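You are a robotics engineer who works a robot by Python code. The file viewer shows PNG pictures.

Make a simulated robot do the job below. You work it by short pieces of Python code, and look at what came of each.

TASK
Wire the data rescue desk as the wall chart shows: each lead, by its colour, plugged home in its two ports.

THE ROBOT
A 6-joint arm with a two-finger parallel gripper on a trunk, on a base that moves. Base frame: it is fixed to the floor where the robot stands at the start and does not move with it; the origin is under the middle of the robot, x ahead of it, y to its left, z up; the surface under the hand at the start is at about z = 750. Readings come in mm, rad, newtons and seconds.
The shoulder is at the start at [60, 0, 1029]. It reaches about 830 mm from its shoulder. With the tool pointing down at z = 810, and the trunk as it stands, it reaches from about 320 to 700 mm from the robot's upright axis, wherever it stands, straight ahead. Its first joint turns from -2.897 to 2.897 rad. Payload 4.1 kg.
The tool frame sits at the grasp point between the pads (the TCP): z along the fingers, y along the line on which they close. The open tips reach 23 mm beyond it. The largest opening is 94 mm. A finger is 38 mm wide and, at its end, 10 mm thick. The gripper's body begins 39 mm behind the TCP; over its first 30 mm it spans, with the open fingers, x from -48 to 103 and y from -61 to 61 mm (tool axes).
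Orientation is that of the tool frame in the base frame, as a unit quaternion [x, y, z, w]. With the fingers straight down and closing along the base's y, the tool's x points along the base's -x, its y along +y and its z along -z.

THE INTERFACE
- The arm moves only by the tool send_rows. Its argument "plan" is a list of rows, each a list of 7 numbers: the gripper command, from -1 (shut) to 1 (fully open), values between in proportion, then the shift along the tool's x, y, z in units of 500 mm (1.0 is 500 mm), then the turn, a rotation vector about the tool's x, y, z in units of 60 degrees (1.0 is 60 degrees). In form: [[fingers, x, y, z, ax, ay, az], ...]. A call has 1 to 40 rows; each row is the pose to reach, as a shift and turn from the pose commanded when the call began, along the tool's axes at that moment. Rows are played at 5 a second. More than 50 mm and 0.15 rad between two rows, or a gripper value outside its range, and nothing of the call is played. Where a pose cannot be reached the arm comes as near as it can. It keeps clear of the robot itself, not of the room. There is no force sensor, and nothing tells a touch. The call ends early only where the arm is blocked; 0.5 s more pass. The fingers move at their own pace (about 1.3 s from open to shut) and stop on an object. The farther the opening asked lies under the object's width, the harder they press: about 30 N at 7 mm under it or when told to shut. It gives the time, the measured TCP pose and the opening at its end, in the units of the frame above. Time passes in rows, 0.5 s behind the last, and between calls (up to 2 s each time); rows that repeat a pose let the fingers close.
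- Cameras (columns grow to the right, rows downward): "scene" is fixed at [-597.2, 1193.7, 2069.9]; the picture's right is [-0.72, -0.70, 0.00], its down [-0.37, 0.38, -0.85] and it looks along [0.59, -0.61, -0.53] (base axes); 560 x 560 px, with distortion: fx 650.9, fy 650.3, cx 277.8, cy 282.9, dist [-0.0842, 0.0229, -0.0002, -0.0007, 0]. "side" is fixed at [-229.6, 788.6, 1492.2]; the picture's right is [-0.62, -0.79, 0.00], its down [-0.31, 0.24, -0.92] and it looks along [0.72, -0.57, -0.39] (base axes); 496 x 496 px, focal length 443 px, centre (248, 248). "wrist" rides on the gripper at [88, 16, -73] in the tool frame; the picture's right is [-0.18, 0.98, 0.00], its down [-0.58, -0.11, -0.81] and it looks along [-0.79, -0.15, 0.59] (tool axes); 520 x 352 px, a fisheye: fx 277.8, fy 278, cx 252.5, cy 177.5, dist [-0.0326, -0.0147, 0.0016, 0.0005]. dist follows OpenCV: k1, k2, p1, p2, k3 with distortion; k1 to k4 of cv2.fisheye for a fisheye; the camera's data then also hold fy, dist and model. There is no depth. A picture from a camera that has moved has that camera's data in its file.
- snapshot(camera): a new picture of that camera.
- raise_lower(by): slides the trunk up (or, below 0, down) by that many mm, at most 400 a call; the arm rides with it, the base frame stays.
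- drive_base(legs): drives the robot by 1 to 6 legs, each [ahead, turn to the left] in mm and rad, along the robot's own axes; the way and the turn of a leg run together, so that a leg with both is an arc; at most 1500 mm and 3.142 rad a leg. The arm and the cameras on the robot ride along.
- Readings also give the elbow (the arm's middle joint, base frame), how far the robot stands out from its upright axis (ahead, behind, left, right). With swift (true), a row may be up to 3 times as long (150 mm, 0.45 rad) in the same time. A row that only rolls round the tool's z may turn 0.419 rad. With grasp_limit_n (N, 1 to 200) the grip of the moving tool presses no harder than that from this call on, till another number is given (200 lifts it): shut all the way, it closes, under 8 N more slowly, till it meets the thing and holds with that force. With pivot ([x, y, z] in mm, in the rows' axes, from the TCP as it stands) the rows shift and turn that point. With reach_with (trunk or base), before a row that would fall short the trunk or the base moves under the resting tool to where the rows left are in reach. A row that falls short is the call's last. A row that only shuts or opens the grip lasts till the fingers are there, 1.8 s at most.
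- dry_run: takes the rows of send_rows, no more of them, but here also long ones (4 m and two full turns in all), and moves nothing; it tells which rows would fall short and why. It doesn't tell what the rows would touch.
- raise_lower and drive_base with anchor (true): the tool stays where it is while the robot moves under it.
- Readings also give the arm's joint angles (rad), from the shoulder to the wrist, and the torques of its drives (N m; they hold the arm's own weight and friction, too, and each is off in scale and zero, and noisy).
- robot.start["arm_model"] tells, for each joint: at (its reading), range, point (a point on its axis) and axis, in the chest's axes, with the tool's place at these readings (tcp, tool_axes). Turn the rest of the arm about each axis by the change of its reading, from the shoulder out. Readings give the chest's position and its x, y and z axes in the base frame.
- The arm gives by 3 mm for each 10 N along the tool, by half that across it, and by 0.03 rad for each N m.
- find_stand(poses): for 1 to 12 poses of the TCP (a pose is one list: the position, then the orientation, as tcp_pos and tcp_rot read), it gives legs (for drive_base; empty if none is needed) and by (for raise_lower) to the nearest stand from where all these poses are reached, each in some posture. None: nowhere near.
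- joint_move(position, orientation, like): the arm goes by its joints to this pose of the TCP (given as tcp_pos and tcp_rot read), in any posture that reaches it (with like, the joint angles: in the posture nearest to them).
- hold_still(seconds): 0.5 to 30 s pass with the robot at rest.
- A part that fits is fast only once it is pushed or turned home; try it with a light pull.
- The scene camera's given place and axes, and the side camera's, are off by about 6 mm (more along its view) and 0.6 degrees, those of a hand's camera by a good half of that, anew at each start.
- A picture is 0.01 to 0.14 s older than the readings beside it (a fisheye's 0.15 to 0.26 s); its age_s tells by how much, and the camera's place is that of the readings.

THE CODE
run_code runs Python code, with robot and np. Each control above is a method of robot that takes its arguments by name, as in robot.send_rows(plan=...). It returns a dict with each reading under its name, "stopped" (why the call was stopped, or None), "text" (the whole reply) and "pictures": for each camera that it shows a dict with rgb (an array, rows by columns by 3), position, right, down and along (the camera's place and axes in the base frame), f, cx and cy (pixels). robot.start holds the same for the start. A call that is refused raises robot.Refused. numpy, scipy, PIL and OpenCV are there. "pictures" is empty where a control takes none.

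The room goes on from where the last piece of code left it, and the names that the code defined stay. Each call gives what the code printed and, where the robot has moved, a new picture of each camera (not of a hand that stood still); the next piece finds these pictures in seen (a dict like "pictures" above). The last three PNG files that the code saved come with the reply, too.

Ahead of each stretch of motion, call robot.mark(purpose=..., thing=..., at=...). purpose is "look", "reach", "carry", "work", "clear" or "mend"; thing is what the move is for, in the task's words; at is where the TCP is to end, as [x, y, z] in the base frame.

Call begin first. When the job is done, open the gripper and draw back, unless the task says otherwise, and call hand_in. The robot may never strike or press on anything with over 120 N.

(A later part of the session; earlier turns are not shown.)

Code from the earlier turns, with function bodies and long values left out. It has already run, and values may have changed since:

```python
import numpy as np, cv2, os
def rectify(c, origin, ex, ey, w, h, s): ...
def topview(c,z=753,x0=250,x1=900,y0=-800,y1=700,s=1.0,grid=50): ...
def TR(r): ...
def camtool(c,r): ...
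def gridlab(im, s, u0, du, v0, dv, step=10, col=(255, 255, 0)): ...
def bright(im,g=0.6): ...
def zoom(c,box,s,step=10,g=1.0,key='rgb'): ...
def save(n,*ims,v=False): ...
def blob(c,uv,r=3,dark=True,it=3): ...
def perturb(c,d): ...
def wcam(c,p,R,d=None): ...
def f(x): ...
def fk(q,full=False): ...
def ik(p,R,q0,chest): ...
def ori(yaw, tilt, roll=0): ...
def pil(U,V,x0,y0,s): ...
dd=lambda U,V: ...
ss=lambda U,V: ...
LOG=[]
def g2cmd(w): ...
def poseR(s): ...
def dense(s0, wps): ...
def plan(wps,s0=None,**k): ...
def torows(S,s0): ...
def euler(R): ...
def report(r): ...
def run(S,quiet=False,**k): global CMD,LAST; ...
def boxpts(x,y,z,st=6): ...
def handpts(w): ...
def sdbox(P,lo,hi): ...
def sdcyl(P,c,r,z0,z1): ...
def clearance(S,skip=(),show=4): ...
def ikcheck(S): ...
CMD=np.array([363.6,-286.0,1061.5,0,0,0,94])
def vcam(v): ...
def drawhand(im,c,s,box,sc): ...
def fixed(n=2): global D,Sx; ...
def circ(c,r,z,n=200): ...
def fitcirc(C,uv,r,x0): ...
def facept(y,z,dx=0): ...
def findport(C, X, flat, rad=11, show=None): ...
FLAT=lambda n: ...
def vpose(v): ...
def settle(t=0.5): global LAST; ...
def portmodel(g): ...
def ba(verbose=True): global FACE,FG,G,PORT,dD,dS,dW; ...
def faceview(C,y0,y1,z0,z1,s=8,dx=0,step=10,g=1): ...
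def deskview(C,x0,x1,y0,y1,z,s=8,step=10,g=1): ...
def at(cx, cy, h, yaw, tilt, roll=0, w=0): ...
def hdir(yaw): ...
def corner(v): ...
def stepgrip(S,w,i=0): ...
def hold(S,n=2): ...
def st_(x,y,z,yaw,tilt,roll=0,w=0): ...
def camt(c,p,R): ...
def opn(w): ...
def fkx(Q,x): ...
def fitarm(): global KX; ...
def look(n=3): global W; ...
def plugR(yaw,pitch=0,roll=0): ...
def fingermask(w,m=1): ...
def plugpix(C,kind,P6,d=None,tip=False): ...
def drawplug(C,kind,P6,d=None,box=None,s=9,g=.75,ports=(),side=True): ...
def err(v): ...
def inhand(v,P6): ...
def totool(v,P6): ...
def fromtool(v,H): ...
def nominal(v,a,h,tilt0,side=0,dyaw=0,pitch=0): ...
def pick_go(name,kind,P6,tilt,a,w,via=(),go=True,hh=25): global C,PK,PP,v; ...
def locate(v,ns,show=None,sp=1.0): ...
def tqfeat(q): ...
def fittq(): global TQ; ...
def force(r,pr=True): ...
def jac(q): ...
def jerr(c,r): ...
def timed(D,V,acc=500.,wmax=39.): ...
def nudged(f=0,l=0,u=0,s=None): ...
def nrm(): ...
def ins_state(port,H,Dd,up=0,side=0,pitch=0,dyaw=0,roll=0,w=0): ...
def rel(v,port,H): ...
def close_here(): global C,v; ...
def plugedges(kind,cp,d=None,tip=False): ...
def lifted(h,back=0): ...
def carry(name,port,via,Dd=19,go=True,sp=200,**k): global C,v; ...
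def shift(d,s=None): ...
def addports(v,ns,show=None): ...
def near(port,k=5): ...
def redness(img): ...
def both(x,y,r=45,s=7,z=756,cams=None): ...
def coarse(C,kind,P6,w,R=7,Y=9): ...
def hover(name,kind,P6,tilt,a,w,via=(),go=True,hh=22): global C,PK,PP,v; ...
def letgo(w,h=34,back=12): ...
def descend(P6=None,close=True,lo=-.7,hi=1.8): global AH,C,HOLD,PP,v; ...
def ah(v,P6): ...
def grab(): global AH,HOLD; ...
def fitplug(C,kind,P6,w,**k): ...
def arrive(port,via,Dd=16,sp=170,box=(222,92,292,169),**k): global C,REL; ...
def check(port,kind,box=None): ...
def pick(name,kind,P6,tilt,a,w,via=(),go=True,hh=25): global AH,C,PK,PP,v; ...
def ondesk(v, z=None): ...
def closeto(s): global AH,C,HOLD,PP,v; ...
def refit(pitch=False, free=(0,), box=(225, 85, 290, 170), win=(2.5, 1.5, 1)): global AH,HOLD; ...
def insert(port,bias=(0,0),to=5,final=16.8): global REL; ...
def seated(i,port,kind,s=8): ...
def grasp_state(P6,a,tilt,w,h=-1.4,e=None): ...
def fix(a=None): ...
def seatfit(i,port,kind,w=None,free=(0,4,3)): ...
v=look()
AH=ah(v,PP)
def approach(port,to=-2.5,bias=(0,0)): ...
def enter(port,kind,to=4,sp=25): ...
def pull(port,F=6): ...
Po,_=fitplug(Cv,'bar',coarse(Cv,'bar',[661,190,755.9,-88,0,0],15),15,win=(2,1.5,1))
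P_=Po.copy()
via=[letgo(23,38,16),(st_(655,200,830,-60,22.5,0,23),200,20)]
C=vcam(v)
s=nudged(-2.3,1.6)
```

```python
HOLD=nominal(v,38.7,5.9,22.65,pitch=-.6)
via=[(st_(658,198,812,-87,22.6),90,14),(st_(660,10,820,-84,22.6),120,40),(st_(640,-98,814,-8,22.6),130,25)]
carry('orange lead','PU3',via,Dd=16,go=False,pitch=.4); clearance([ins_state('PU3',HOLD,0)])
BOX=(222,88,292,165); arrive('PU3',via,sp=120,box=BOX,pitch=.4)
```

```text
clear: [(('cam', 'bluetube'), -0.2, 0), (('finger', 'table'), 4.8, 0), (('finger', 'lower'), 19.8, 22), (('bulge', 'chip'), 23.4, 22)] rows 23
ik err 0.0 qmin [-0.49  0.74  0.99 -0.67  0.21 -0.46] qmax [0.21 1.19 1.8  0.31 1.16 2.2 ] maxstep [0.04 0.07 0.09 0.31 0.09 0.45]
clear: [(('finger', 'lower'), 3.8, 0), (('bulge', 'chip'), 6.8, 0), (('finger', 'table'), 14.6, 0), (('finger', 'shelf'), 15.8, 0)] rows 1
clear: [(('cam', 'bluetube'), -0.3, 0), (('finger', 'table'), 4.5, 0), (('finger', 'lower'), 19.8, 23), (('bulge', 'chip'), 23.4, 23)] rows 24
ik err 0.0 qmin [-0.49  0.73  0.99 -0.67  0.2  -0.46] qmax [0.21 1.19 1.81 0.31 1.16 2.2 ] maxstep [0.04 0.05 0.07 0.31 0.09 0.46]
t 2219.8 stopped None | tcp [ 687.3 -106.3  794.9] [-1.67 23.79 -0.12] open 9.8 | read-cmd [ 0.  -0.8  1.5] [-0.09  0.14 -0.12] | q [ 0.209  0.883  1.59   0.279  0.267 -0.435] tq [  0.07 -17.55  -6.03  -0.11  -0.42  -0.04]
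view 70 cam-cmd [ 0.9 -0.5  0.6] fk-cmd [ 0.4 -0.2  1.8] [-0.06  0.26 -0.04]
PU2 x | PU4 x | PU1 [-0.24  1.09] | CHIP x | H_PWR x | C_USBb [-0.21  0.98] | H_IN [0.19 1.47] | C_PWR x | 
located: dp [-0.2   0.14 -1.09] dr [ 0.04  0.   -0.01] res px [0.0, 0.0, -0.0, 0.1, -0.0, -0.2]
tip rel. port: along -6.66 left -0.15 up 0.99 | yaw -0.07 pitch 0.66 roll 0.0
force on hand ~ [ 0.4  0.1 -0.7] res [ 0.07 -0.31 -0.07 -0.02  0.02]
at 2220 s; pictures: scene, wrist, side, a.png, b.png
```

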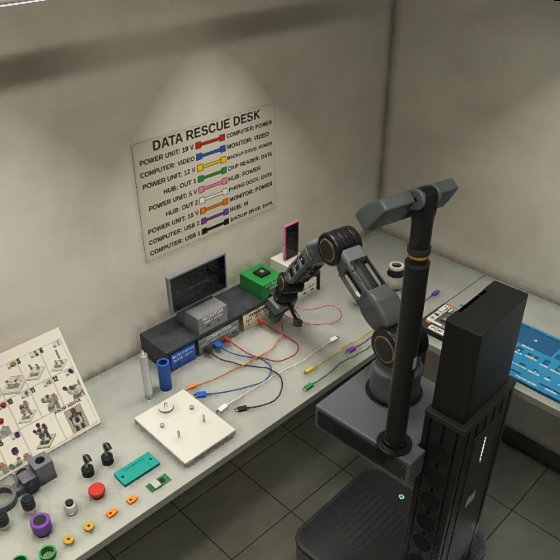

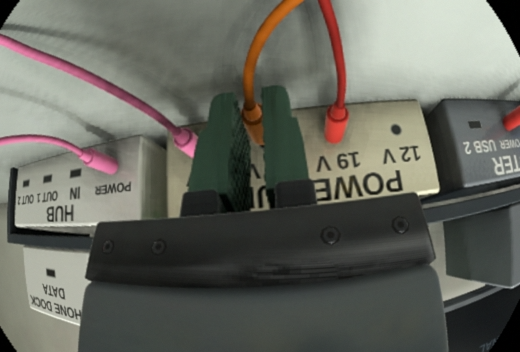

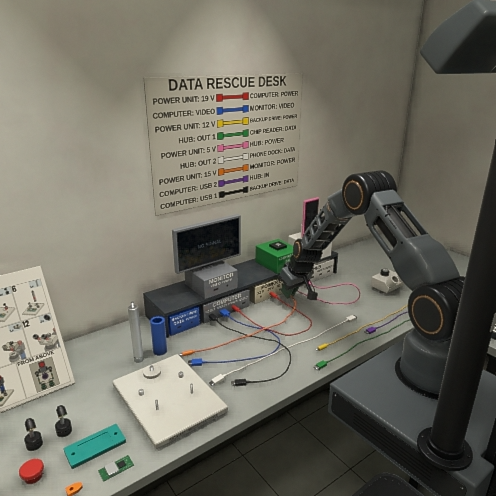

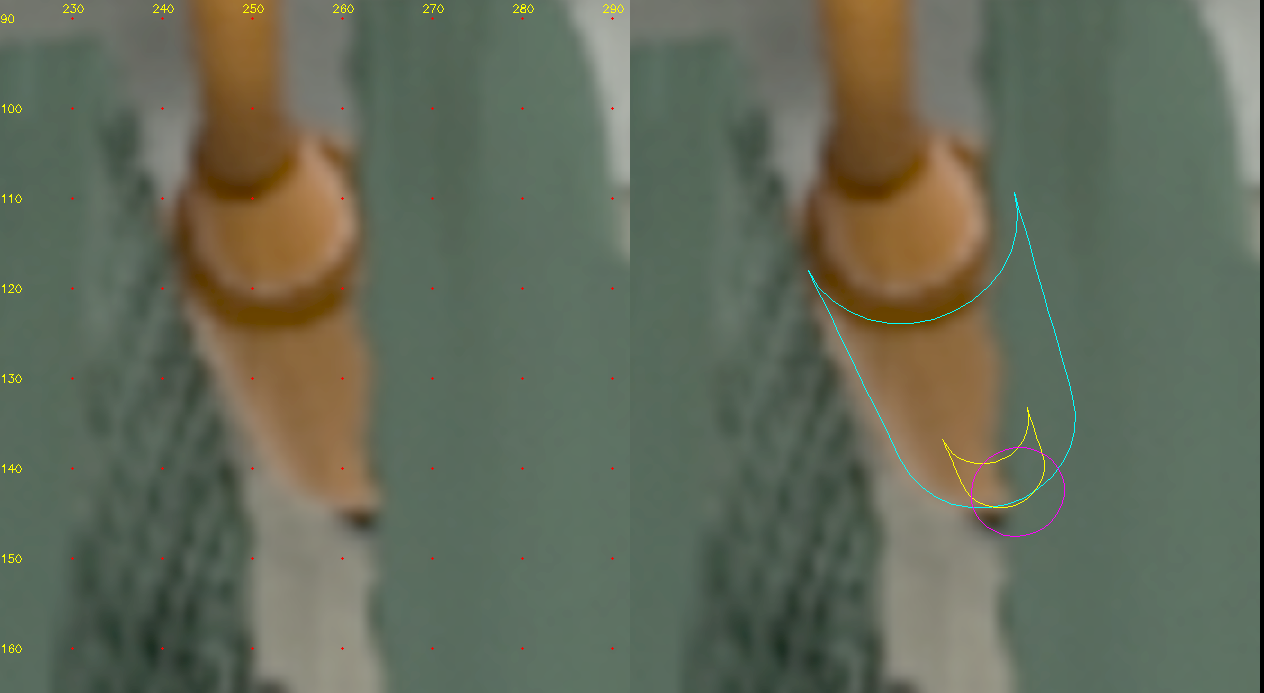

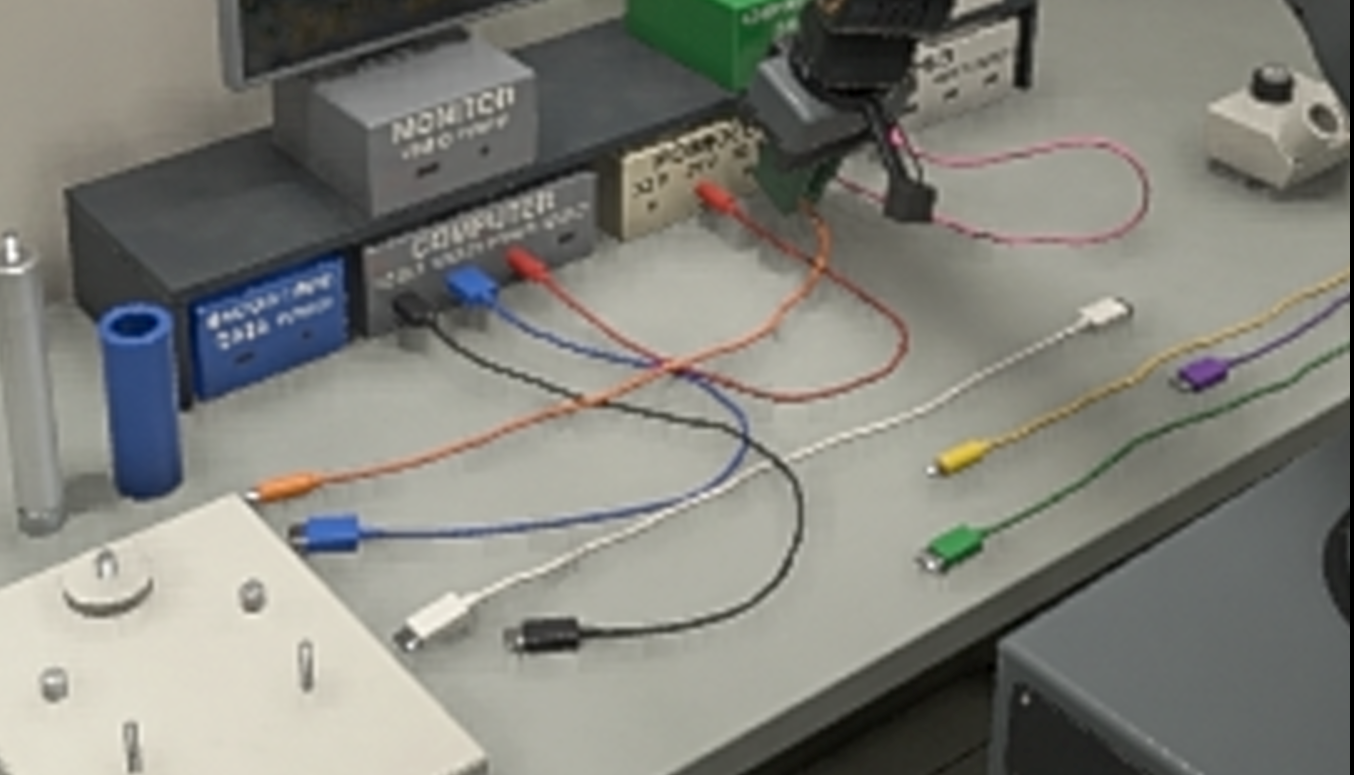

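```python
insert('PU3',bias=(0,.2))
fixed(4); save('b.png',*both(620,290,60,5.5))
```

```text
t 2221.4 stopped None | tcp [ 695.8 -107.3  793.2] [-1.640e+00  2.354e+01 -1.000e-02] open 9.8 | read-cmd [-3.1 -1.6  0.6] [-0.07 -0.11 -0.01] | q [ 0.206  0.911  1.538  0.253  0.297 -0.405] tq [  0.52 -17.82  -7.38  -0.07  -1.06   0.03]
view 71 cam-cmd [-2.   0.6  0.1] fk-cmd [-1.8 -0.2  0.4] [-0.02 -0.12  0.14]
PU2 x | PU4 x | PU1 [ 0.12 -0.3 ] | CHIP x | H_PWR x | C_USBb [ 0.29 -0.26] | H_IN [-0.07 -0.47] | 
located: dp [ 0.14 -0.1   0.29] dr [-0.02  0.    0.  ] res px [0.1, -0.0, -0.1, -0.0, -0.0, 0.1]
tip rel. port: along 3.0 left -0.11 up -0.1 | yaw -0.02 pitch 0.28 roll 0.12
force on hand ~ [-4.   1.6  1.3] res [ 0.52 -0.25 -1.31  0.02 -0.62]
t 2222.8 stopped None | tcp [ 704.4 -106.6  792.1] [-1.46 23.07  0.3 ] open 9.8 | read-cmd [-6.3 -0.6 -0.5] [ 0.12 -0.58  0.3 ] | q [ 0.204  0.934  1.489  0.225  0.332 -0.375] tq [ 6.800e-01 -1.983e+01 -1.140e+01  1.000e-02 -2.870e+00  2.000e-02]
view 72 cam-cmd [-6.5  0.3  1. ] fk-cmd [-5.4 -0.4 -0.1] [ 0.04 -0.7   0.23]
PU2 x | PU4 x | PU1 [-0.6   0.17] | CHIP x | H_PWR x | C_USBb [-0.94  0.2 ] | H_IN [0.95 0.12] | 
located: dp [-0.86  0.16  0.19] dr [-0.01  0.   -0.  ] res px [0.1, -0.0, -0.0, -0.0, -0.0, 0.0]
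tip rel. port: along 9.95 left -0.14 up -1.15 | yaw 0.04 pitch -0.3 roll 0.22
force on hand ~ [-15.5   4.    3.1] res [ 0.68 -1.98 -5.21  0.1  -2.44]
t 2224.0 stopped None | tcp [ 704.  -106.6  792.2] [-1.62 23.9   0.11] open 10.3 | read-cmd [ 1.2 -0.8 -0.4] [-0.04  0.25  0.11] | q [ 0.204  0.923  1.511  0.248  0.305 -0.4  ] tq [  2.27 -17.94  -5.97  -0.14  -0.47   0.02]
view 73 cam-cmd [ 1.3 -0.2  0.2] fk-cmd [ 1.  -0.1  1.3] [0.12 0.27 0.08]
PU2 x | PU4 x | PU1 [0.47 1.14] | CHIP x | H_PWR x | C_USBb [0.77 1.13] | H_IN [0.3  1.25] | 
located: dp [ 0.17 -0.42 -1.23] dr [ 0.01  0.   -0.01] res px [0.1, 0.0, -0.1, 0.0, -0.0, -0.1]
tip rel. port: along 9.85 left -0.26 up -0.45 | yaw 0.11 pitch 0.67 roll 0.09
force on hand ~ [ 1.9  3.4 -0.8] res [ 2.27 -0.2   0.2  -0.05 -0.02]
HOME
at 2224 s; pictures: scene, wrist, side, a.png, b.png
```

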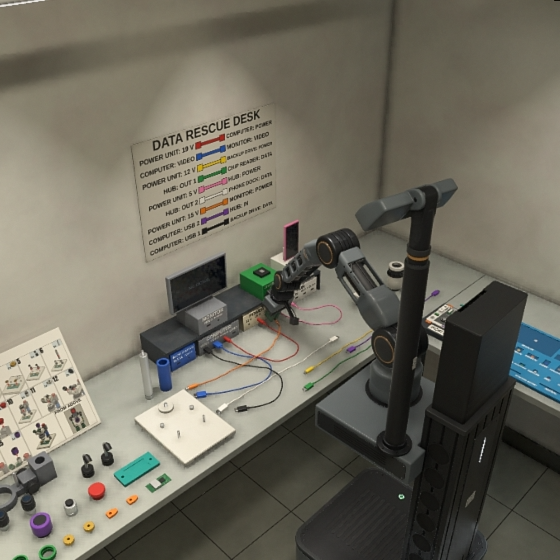

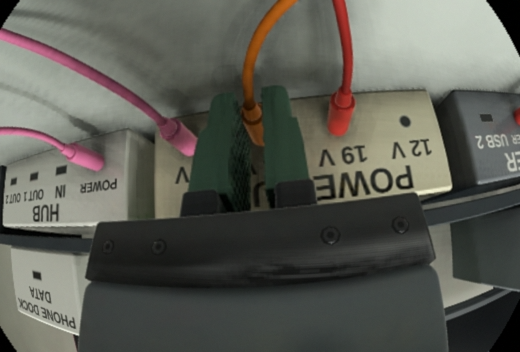

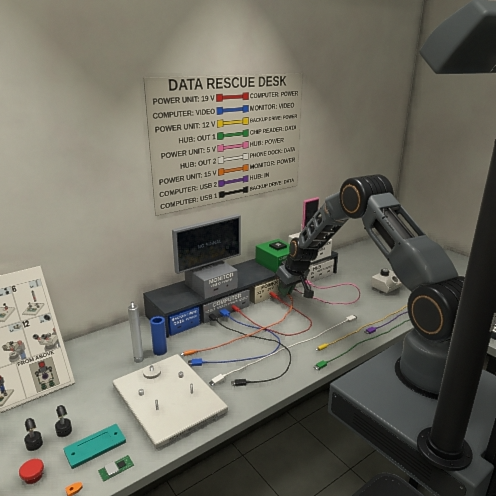

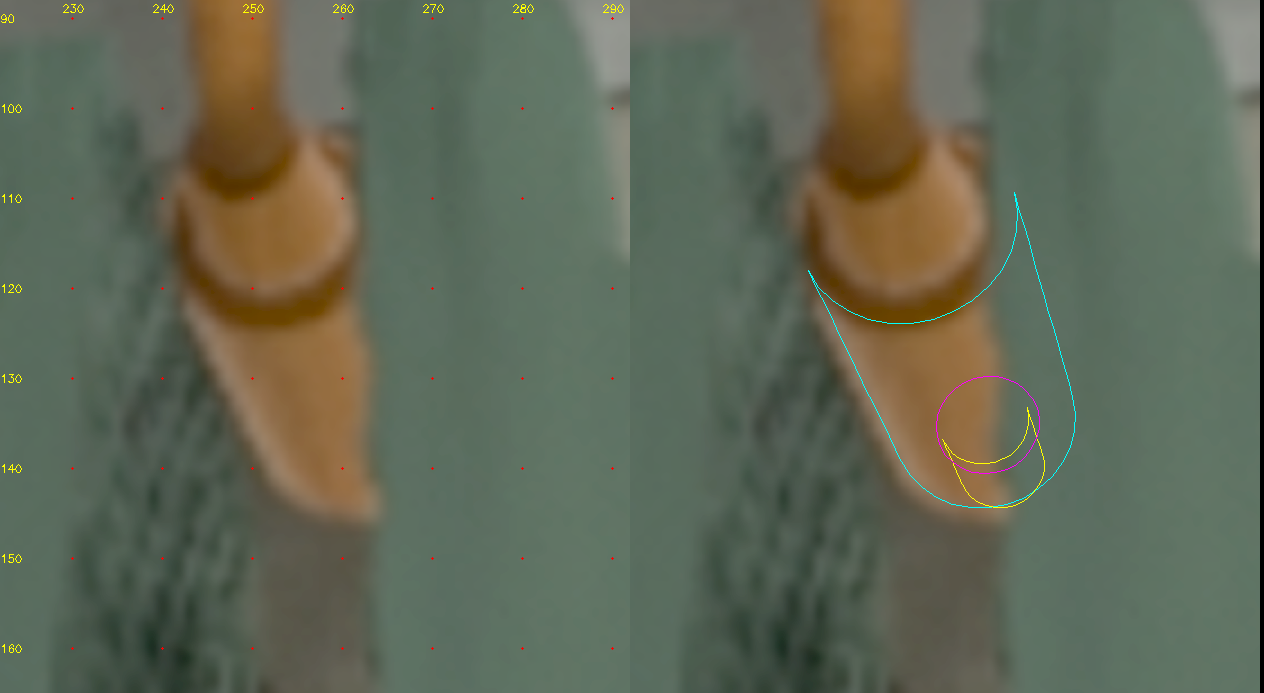

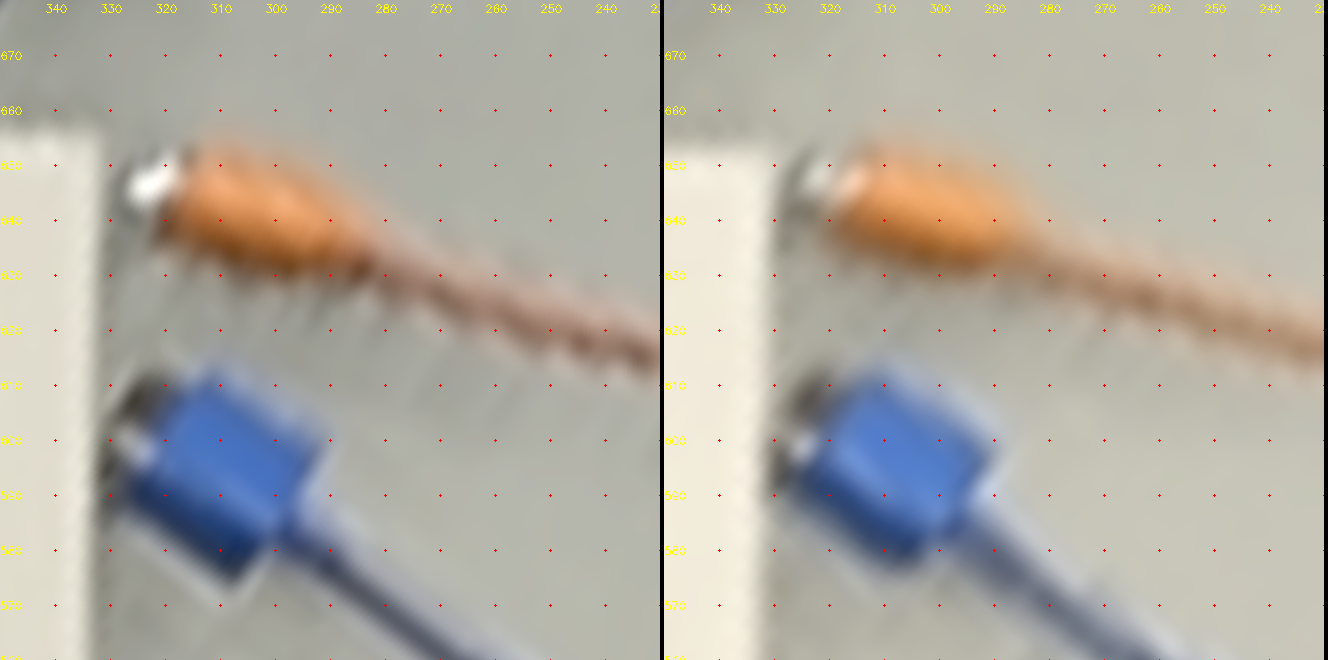

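```python
via=[letgo(23,40,16),(st_(645,100,855,35,16,0,23),220,60)]
pick('orange lead','bar',[643,314,755.9,74,0,0],11,40,23,via=via)
```

```text
clear: [(('finger', 'lower'), 7.8, 0), (('bulge', 'chip'), 11.3, 0), (('finger', 'shelf'), 15.8, 1), (('finger', 'chip'), 25.6, 1)] rows 15
ik err 0.0 qmin [-0.47  0.7   1.26  0.21  0.31 -0.98] qmax [ 0.21  1.06  1.71  0.29  0.73 -0.38] maxstep [0.08 0.07 0.1  0.03 0.05 0.08]
t 2229.2 stopped None | tcp [635.7 288.1 777.4] [ 7.399e+01  1.090e+01 -2.000e-02] open 23.1 | read-cmd [-0.2 -1.2  2.8] [-0.01 -0.1  -0.02] | q [-0.471  1.054  1.258  0.215  0.71  -0.974] tq [  0.27 -19.06  -6.46  -0.02  -0.11   0.  ]
view 74 cam-cmd [-1.3 -0.6  1.5] fk-cmd [-0.4 -0.4  1.7] [-0.09 -0.09  0.05]
force on hand ~ [-0.3  0.6 -0.5] res [ 0.27 -0.26 -0.2  -0.14 -0.02]
plug [645.1  316.73 755.9   73.79   0.     0.  ] {} {'sidea': (12, 0.05), 'sideb': (12, -0.07), 'front': (14, -0.04)}
a,side,h,tilt,dyaw [43.76 -1.54  5.79 10.91 -0.12] corner z 750.11
at 2229 s; pictures: scene, wrist, side, a.png
```

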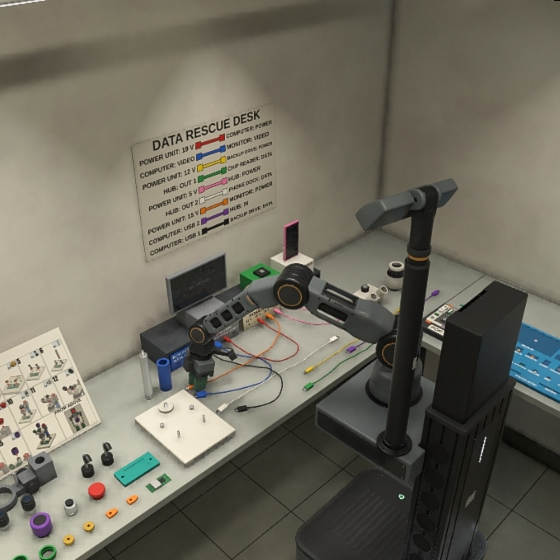

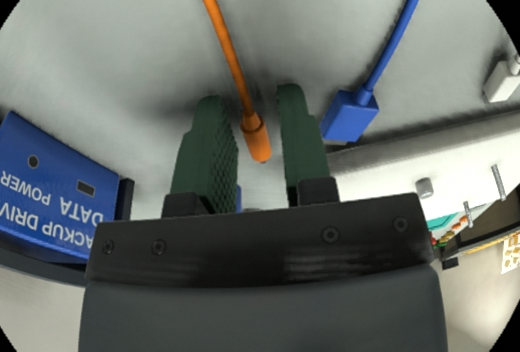

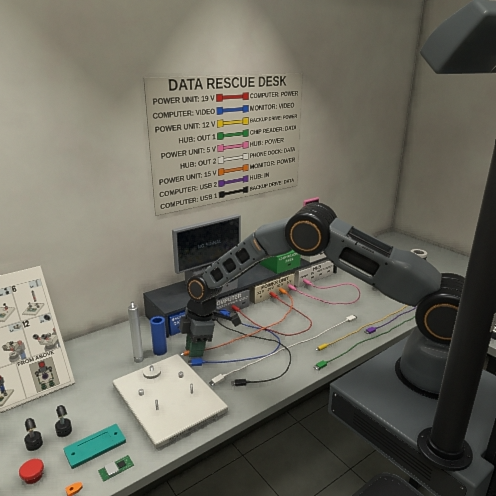

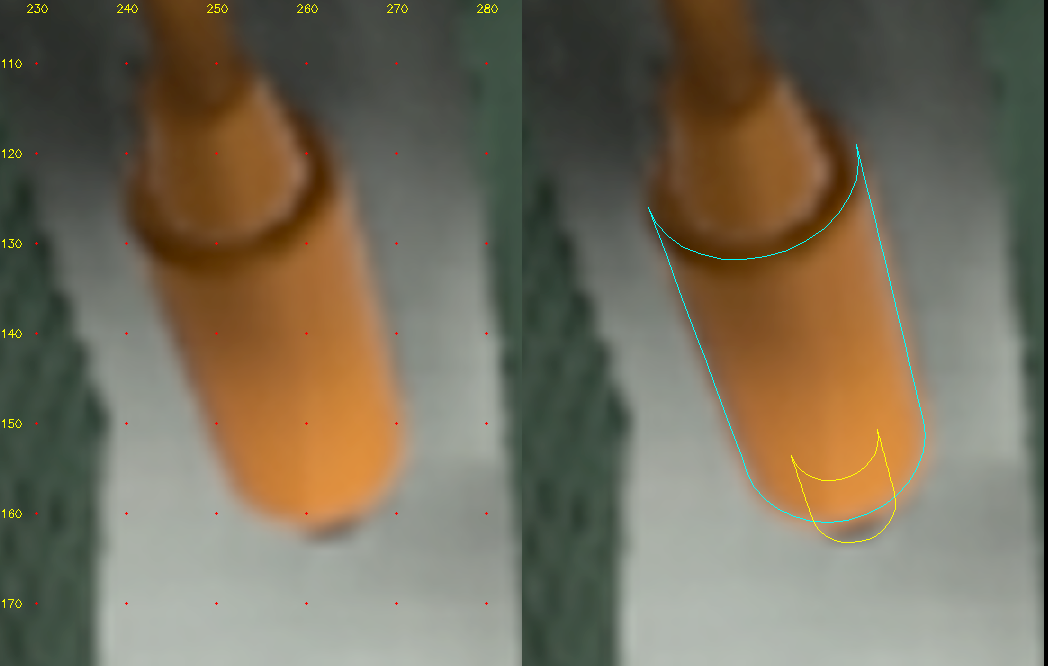

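```python
Cv=C; Pb,_=fitplug(Cv,'vid',coarse(Cv,'vid',[603,320,754.6,60,0,0],23),23,win=(2,1.5,1)); save('c.png',drawplug(Cv,'vid',Pb,s=7))
closeto(CMD.copy())
HOLD=nominal(v,AH[0]+.3,5.75,AH[3])
via=[(st_(634,275,815,70,11),110,20),(st_(640,190,900,25,11),180,45),(st_(645,112,888,0,11),160,20)]
carry('orange lead','M_PWR',via,Dd=16,go=False,pitch=.4); clearance([ins_state('M_PWR',HOLD,0)])
```

```text
plug [602.85 320.74 754.6   56.68   0.     0.  ] {} {'rear': (12, 0.15), 'front': (11, -0.21), 'sidea': (10, 0.36), 'posta': (4, -0.44), 'lowa': (10, 0.16), 'bottoma': (3, 0.64), 'sideb': (12, -0.26), 'postb': (4, -0.48), 'bottomb': (3, 0.05)}
t 2230.7 stopped None | tcp [635.7 288.2 777.3] [ 7.399e+01  1.090e+01 -2.000e-02] open 9.9 | read-cmd [-0.2 -1.1  2.7] [-0.01 -0.1  -0.02] | q [-0.471  1.054  1.258  0.215  0.71  -0.974] tq [  0.1  -18.7   -6.53  -0.03  -0.06  -0.05]
view 75 cam-cmd [-1.3 -0.5  1.4] fk-cmd [-0.4 -0.4  1.7] [-0.09 -0.09  0.05]
force on hand ~ [-0.3  0.3 -0.1] res [ 0.1   0.1  -0.27 -0.15  0.03]
dz 0.04
a,side,h,tilt,dyaw [43.76 -1.54  5.75 10.91 -0.12] corner z 750.15
refit da -0.8 g 1.71 -> a 42.96 h 5.75 tilt 10.91
clear: [(('finger', 'table'), 5.0, 0), (('finger', 'monbase'), 23.9, 14), (('finger', 'shelf'), 29.8, 14), (('finger', 'fixture'), 34.1, 0)] rows 15
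ik err 0.0 qmin [-0.47  0.66  1.27 -0.07  0.68 -0.96] qmax [-0.2   1.04  1.61  0.21  0.75  0.28] maxstep [0.04 0.08 0.11 0.03 0.03 0.14]
clear: [(('finger', 'monbase'), 7.9, 0), (('finger', 'shelf'), 23.9, 0), (('rail', 'monbase'), 27.0, 0), (('bulge', 'monbase'), 34.1, 0)] rows 1
at 2231 s; pictures: scene, wrist, side, c.png, a.png
```

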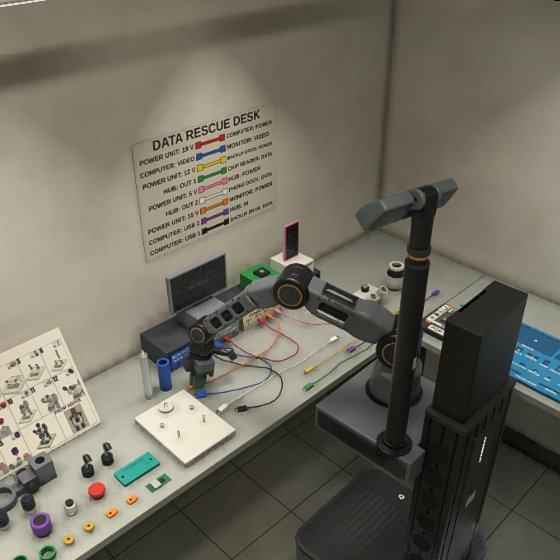

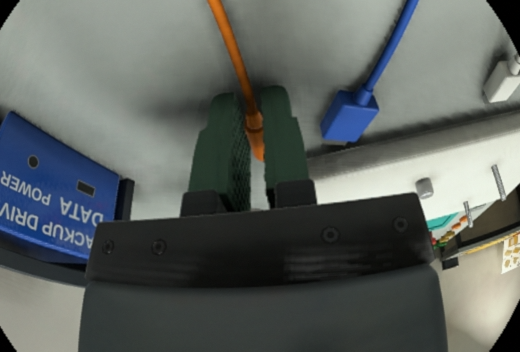

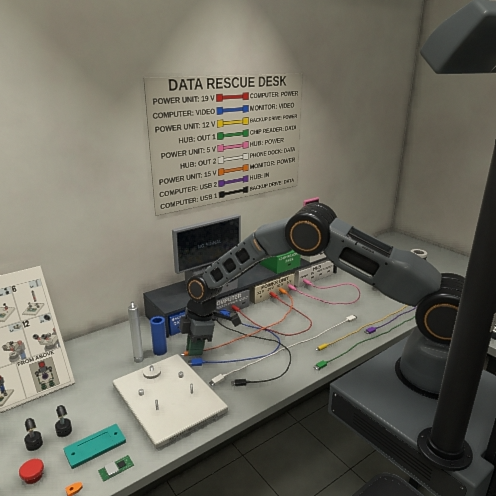

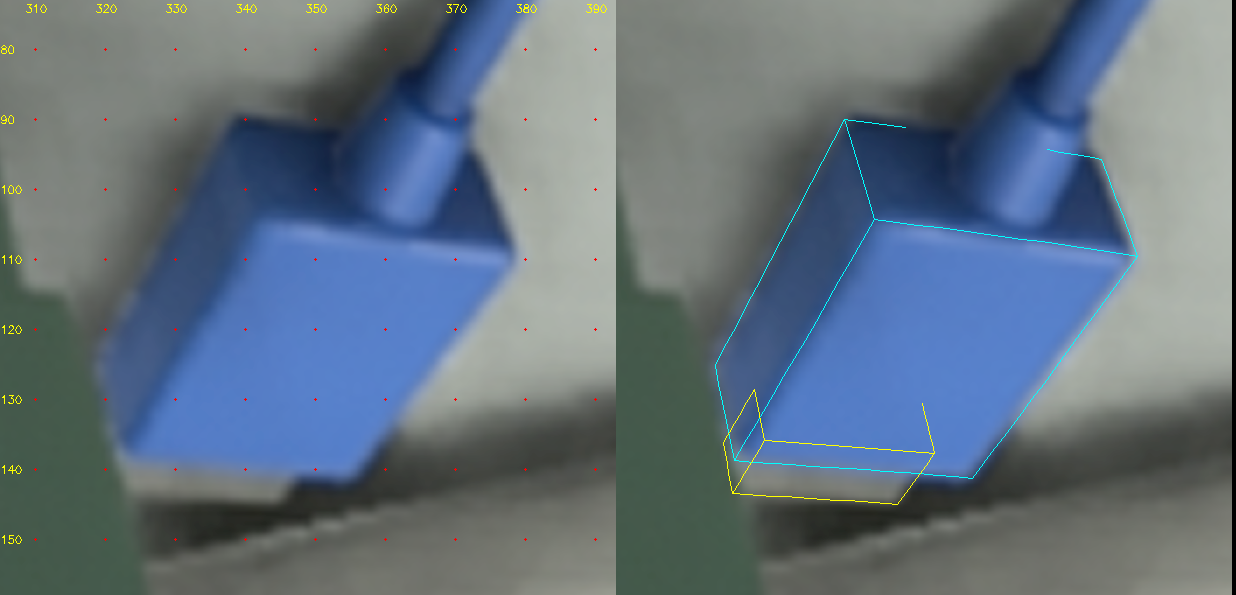

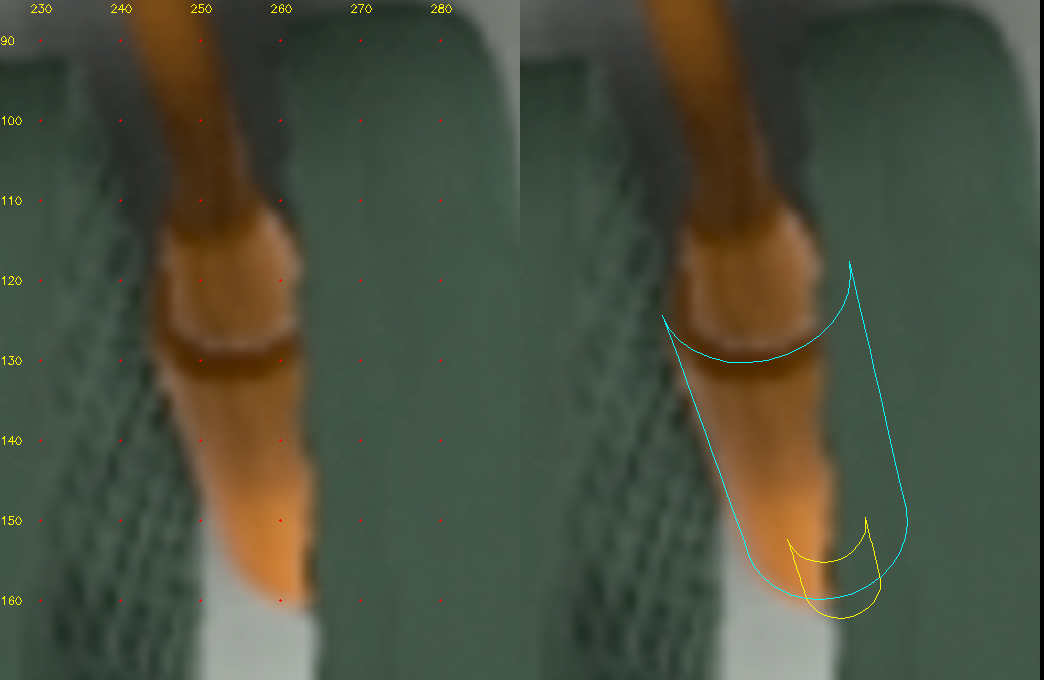

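```python
HOLD=nominal(v,44.2,5.7,10.91,pitch=-.4)
BOX=(222,95,292,175); arrive('M_PWR',via,sp=120,box=BOX,pitch=.4)
```

```text
clear: [(('finger', 'table'), 4.7, 0), (('finger', 'monbase'), 24.9, 15), (('finger', 'shelf'), 30.4, 15), (('finger', 'fixture'), 34.0, 0)] rows 16
ik err 0.0 qmin [-0.47  0.66  1.27 -0.07  0.68 -0.96] qmax [-0.2   1.04  1.61  0.21  0.73  0.28] maxstep [0.04 0.06 0.07 0.03 0.02 0.13]
t 2234.8 stopped None | tcp [692.4 105.7 874.4] [-1.37 11.48  0.14] open 10.4 | read-cmd [-1.  -0.5  0.9] [ 0.21 -0.23  0.14] | q [-0.197  0.803  1.407 -0.065  0.738  0.264] tq [  0.09 -17.8   -6.95  -0.17  -0.22  -0.04]
view 76 cam-cmd [-0.8  0.7 -0.4] fk-cmd [-1.1 -0.6  0.2] [ 0.25 -0.3  -0.04]
M_VID [-0.36 -0.46] | C_PWR x | C_VID x | C_USBb [-0.05  0.26] | C_USBa x | BD_PWR [-0.7  -0.32] | PU1 [0.25 0.42] | BD_DATA [-0.78 -0.32] | 
located: dp [-0.48  0.33  0.58] dr [ 0.05  0.   -0.03] res px [-0.0, 0.1, -0.0, -0.2, 0.0, 0.1, 0.0, -0.2, -0.0, 0.0]
tip rel. port: along -8.7 left -0.21 up 0.63 | yaw 0.22 pitch 0.09 roll 0.01
force on hand ~ [-0.1  0.  -0.6] res [ 0.09 -0.35 -0.23  0.05 -0.03]
at 2235 s; pictures: scene, wrist, side, a.png, b.png
```

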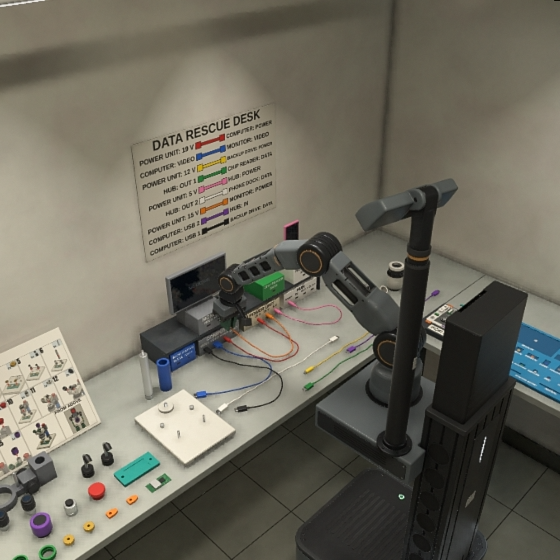

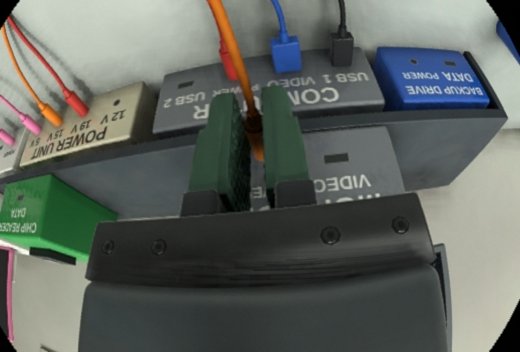

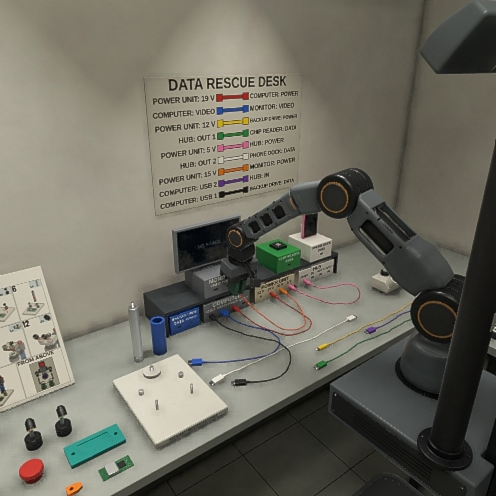

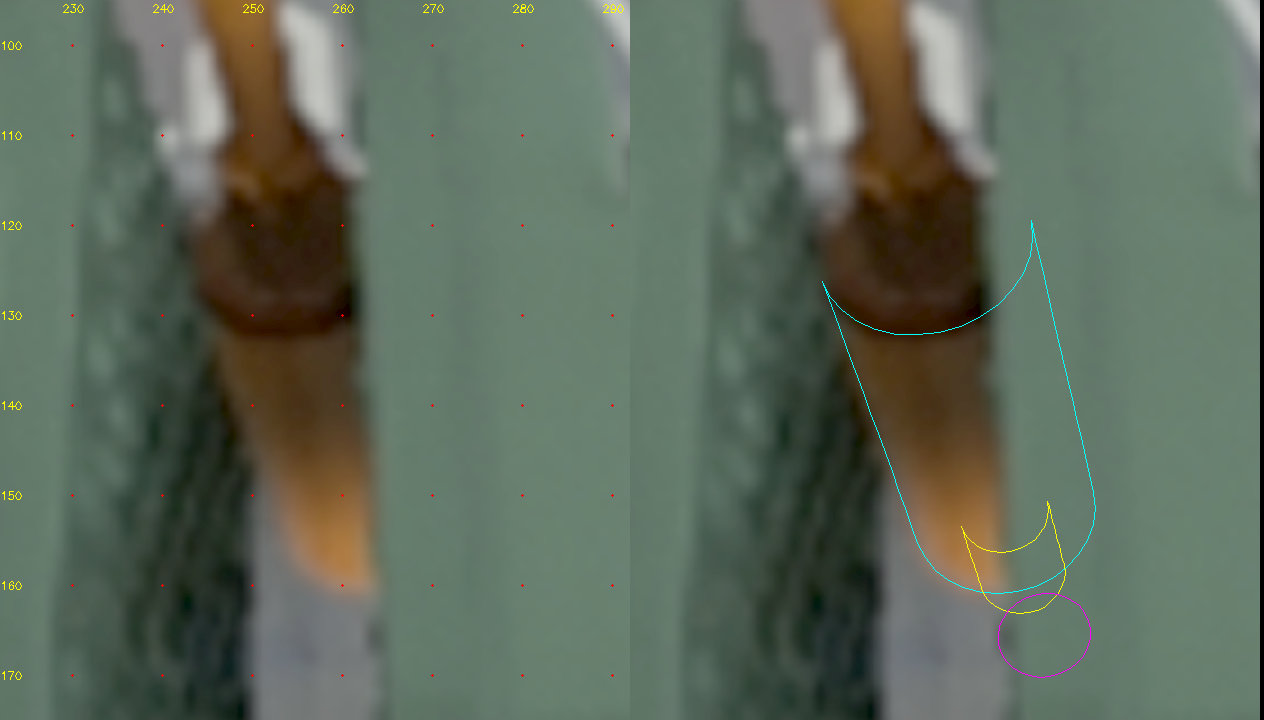

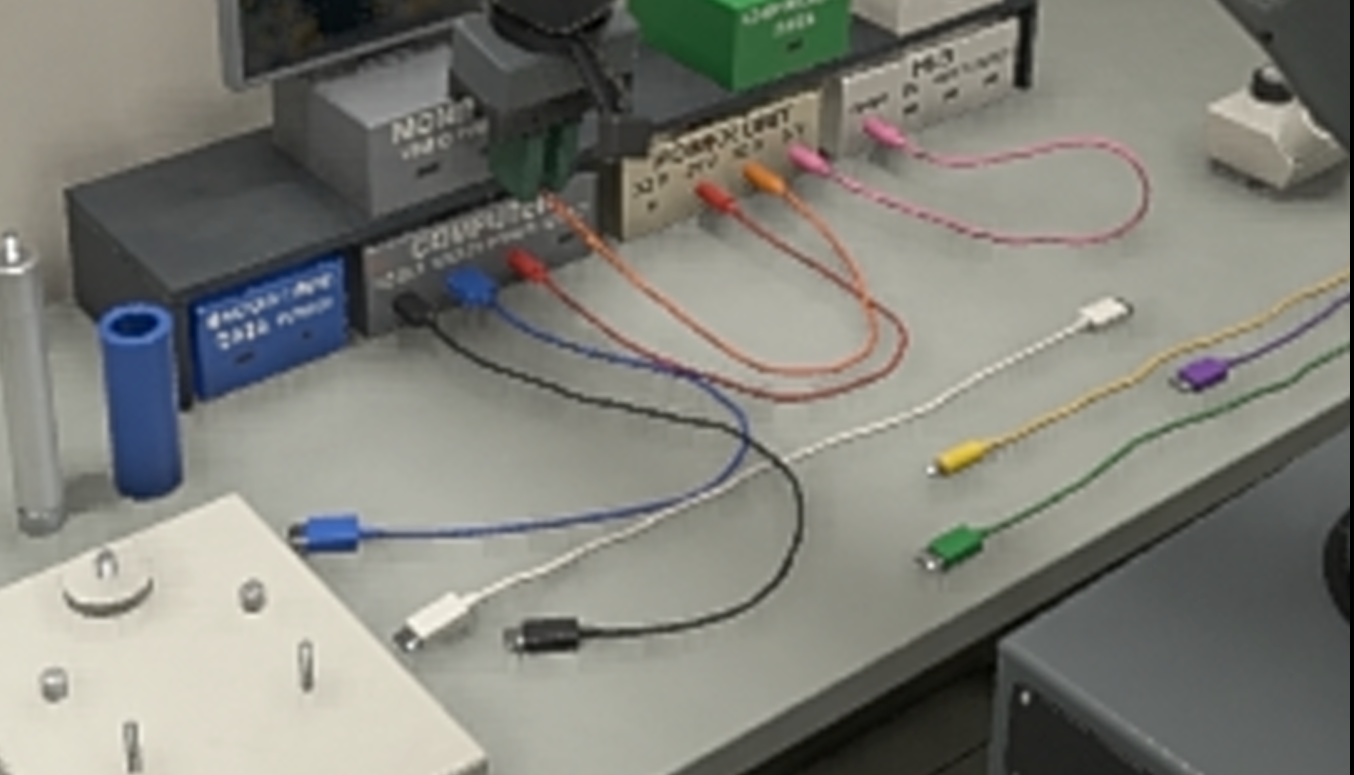

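```python
insert('M_PWR',bias=(-.2,.1),final=17.3)
```

```text
t 2236.5 stopped None | tcp [703.1 105.4 873.8] [-1.71 11.48  0.17] open 10.4 | read-cmd [-4.  -0.4  0.8] [-0.14 -0.23  0.17] | q [-0.194  0.838  1.344 -0.061  0.764  0.26 ] tq [  2.29 -17.56  -8.82  -0.53  -1.11   0.05]
view 77 cam-cmd [-3.7  0.6  1. ] fk-cmd [-3.2  0.6  0.1] [ 0.09 -0.22  0.08]
M_VID [ 0.55 -0.63] | C_PWR x | C_VID x | C_USBb [1.24 0.07] | C_USBa x | BD_PWR [ 0.64 -0.67] | PU1 [1.72 0.3 ] | BD_DATA [ 0.65 -0.77] | 
located: dp [-0.56 -0.69  0.86] dr [ 0.01  0.   -0.09] res px [0.2, 0.0, -0.1, -0.1, -0.1, 0.1, -0.1, -0.2, -0.1, 0.2]
tip rel. port: along 2.88 left -0.18 up 0.38 | yaw 0.0 pitch 0.18 roll 0.08
force on hand ~ [-7.1  2.3  1.7] res [ 2.29  0.28 -1.99 -0.31 -0.92]
t 2238.0 stopped None | tcp [709.4 106.6 875.2] [-1.72 10.33  0.04] open 10.1 | read-cmd [-10.    1.1   2.2] [-0.15 -1.38  0.04] | q [-0.19   0.874  1.276 -0.054  0.819  0.255] tq [  2.98 -19.82 -14.06  -1.02  -4.96   0.  ]
view 78 cam-cmd [-9.3  0.9  1.5] fk-cmd [-7.8  0.5 -0.4] [-0.23 -1.55 -0.03]
M_VID [-0.61 -0.24] | C_PWR x | C_VID x | C_USBb [1.52 1.21] | C_USBa x | BD_PWR [-2.15  1.43] | PU1 [2.48 1.2 ] | BD_DATA [-3.19  1.59] | 
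located: dp [-2.38  0.14  1.68] dr [-0.01  0.    0.02] res px [0.1, 0.0, -0.2, 0.1, -0.1, -0.0, 0.1, -0.0, 0.1, -0.1]
tip rel. port: along 8.24 left 0.22 up -0.29 | yaw -0.22 pitch -1.15 roll -0.05
force on hand ~ [-28.6  -0.    5.2] res [ 2.98 -1.61 -7.17 -0.8  -4.8 ]
t 2239.3 stopped None | tcp [707.3 106.5 872.7] [-1.48 12.06  0.16] open 10.1 | read-cmd [ 0.5  0.7 -0.3] [0.09 0.35 0.16] | q [-0.192  0.846  1.33  -0.063  0.761  0.26 ] tq [  0.59 -17.53  -5.23  -0.3    0.97   0.11]
view 79 cam-cmd [ 0.5  0.5 -0.2] fk-cmd [ 1.3 -0.   0.2] [0.05 0.3  0.1 ]
M_VID [-0.15 -0.09] | C_PWR x | C_VID x | C_USBb [0.04 0.32] | C_USBa x | BD_PWR [-0.11 -0.14] | PU1 [-0.    0.54] | BD_DATA [-0.09 -0.17] | 
located: dp [-0.07  0.14  0.02] dr [ 0.03  0.   -0.03] res px [0.0, 0.1, -0.1, -0.1, -0.0, 0.1, 0.1, -0.3, -0.0, 0.1]
tip rel. port: along 7.71 left 0.2 up -0.05 | yaw 0.02 pitch 0.7 roll 0.13
force on hand ~ [ 6.4  2.2 -1.3] res [ 0.59  0.41  1.64 -0.08  1.17]
HOME
at 2239 s; pictures: scene, wrist, side, a.png
```

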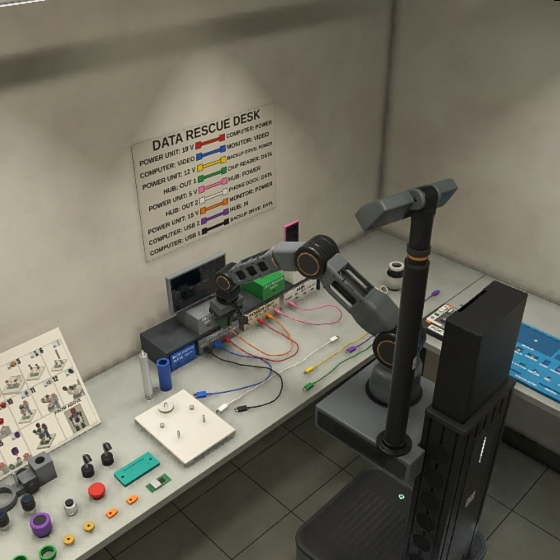

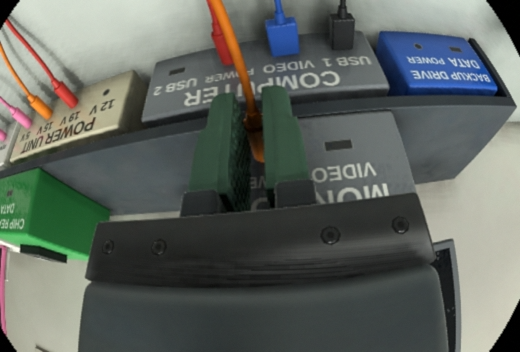

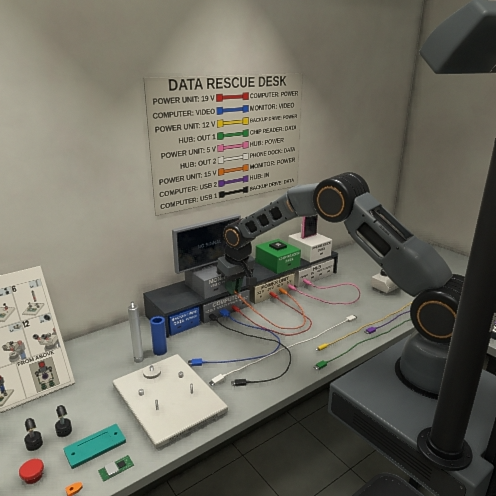

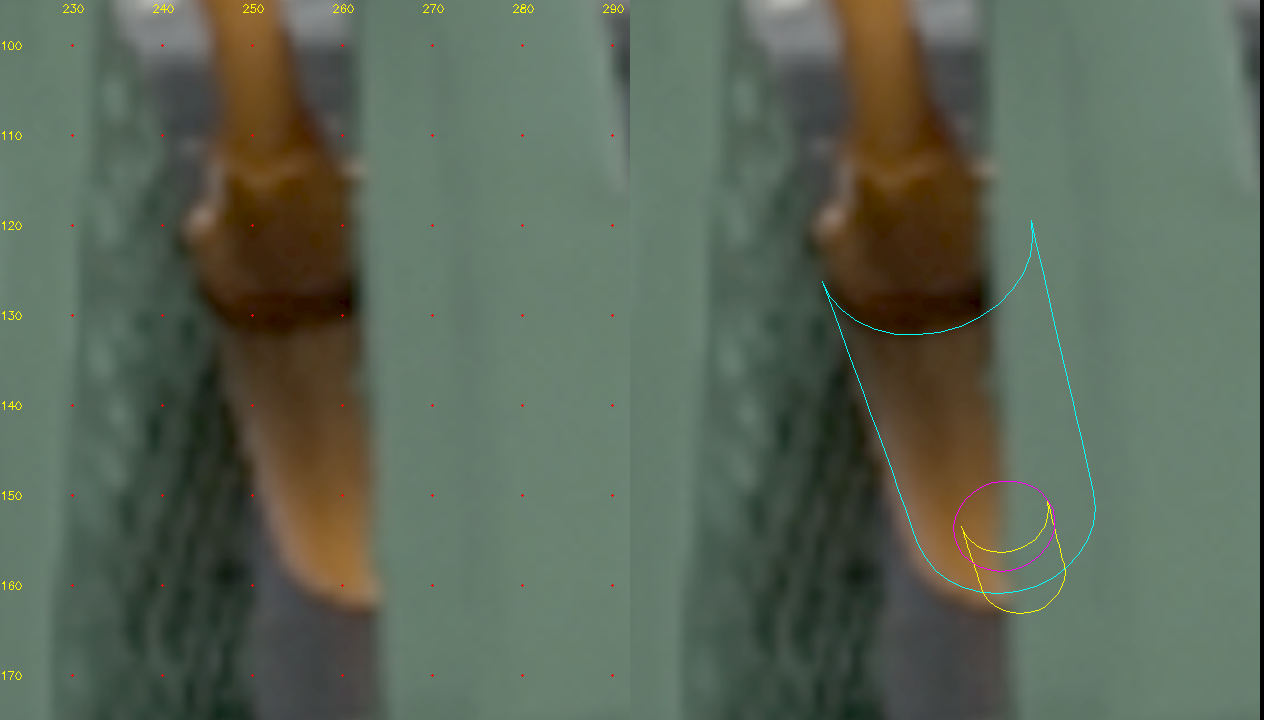

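```python
via=[letgo(28,30,16),(st_(620,230,880,35,11,0,28),220,50)]
pick('blue lead','vid',Pb,11,41,28,via=via)
```

```text
clear: [(('finger', 'monbase'), 16.0, 0), (('finger', 'fixture'), 16.2, 11), (('finger', 'shelf'), 33.3, 0), (('rail', 'monbase'), 38.3, 0)] rows 12
ik err 0.0 qmin [-0.55  0.71  1.36 -0.06  0.53 -0.57] qmax [-0.19  0.94  1.56  0.16  0.78  0.26] maxstep [0.05 0.07 0.06 0.03 0.04 0.12]
t 2243.2 stopped None | tcp [586.  299.3 775.9] [ 5.683e+01  1.068e+01 -4.000e-02] open 28.3 | read-cmd [-2.2  0.9  1.3] [ 0.15 -0.32 -0.04] | q [-0.548  0.941  1.499  0.155  0.539 -0.569] tq [ 1.70e-01 -1.55e+01 -5.07e+00 -1.40e-01 -3.30e-01 -1.00e-02]
view 80 cam-cmd [-2.8  1.   2.3] fk-cmd [-2.2  0.2  0.3] [ 0.06 -0.43  0.01]
force on hand ~ [-1.7 -0.5  4.5] res [ 0.17  2.04  0.56 -0.14 -0.19]
plug [601.69 319.64 754.6   56.97   0.     0.  ] {} {'rear': (11, -0.07), 'front': (12, -0.03), 'sidea': (12, 0.54), 'posta': (3, 0.1), 'bottoma': (3, 0.34), 'sideb': (12, -0.05), 'postb': (4, -0.12), 'lowb': (8, -0.79), 'fpostb': (4, 0.0), 'bottomb': (3, 0.05)}
a,side,h,tilt,dyaw [40.62 -1.59  5.83 10.57  0.23] corner z 748.77
at 2243 s; pictures: scene, wrist, side, a.png
```

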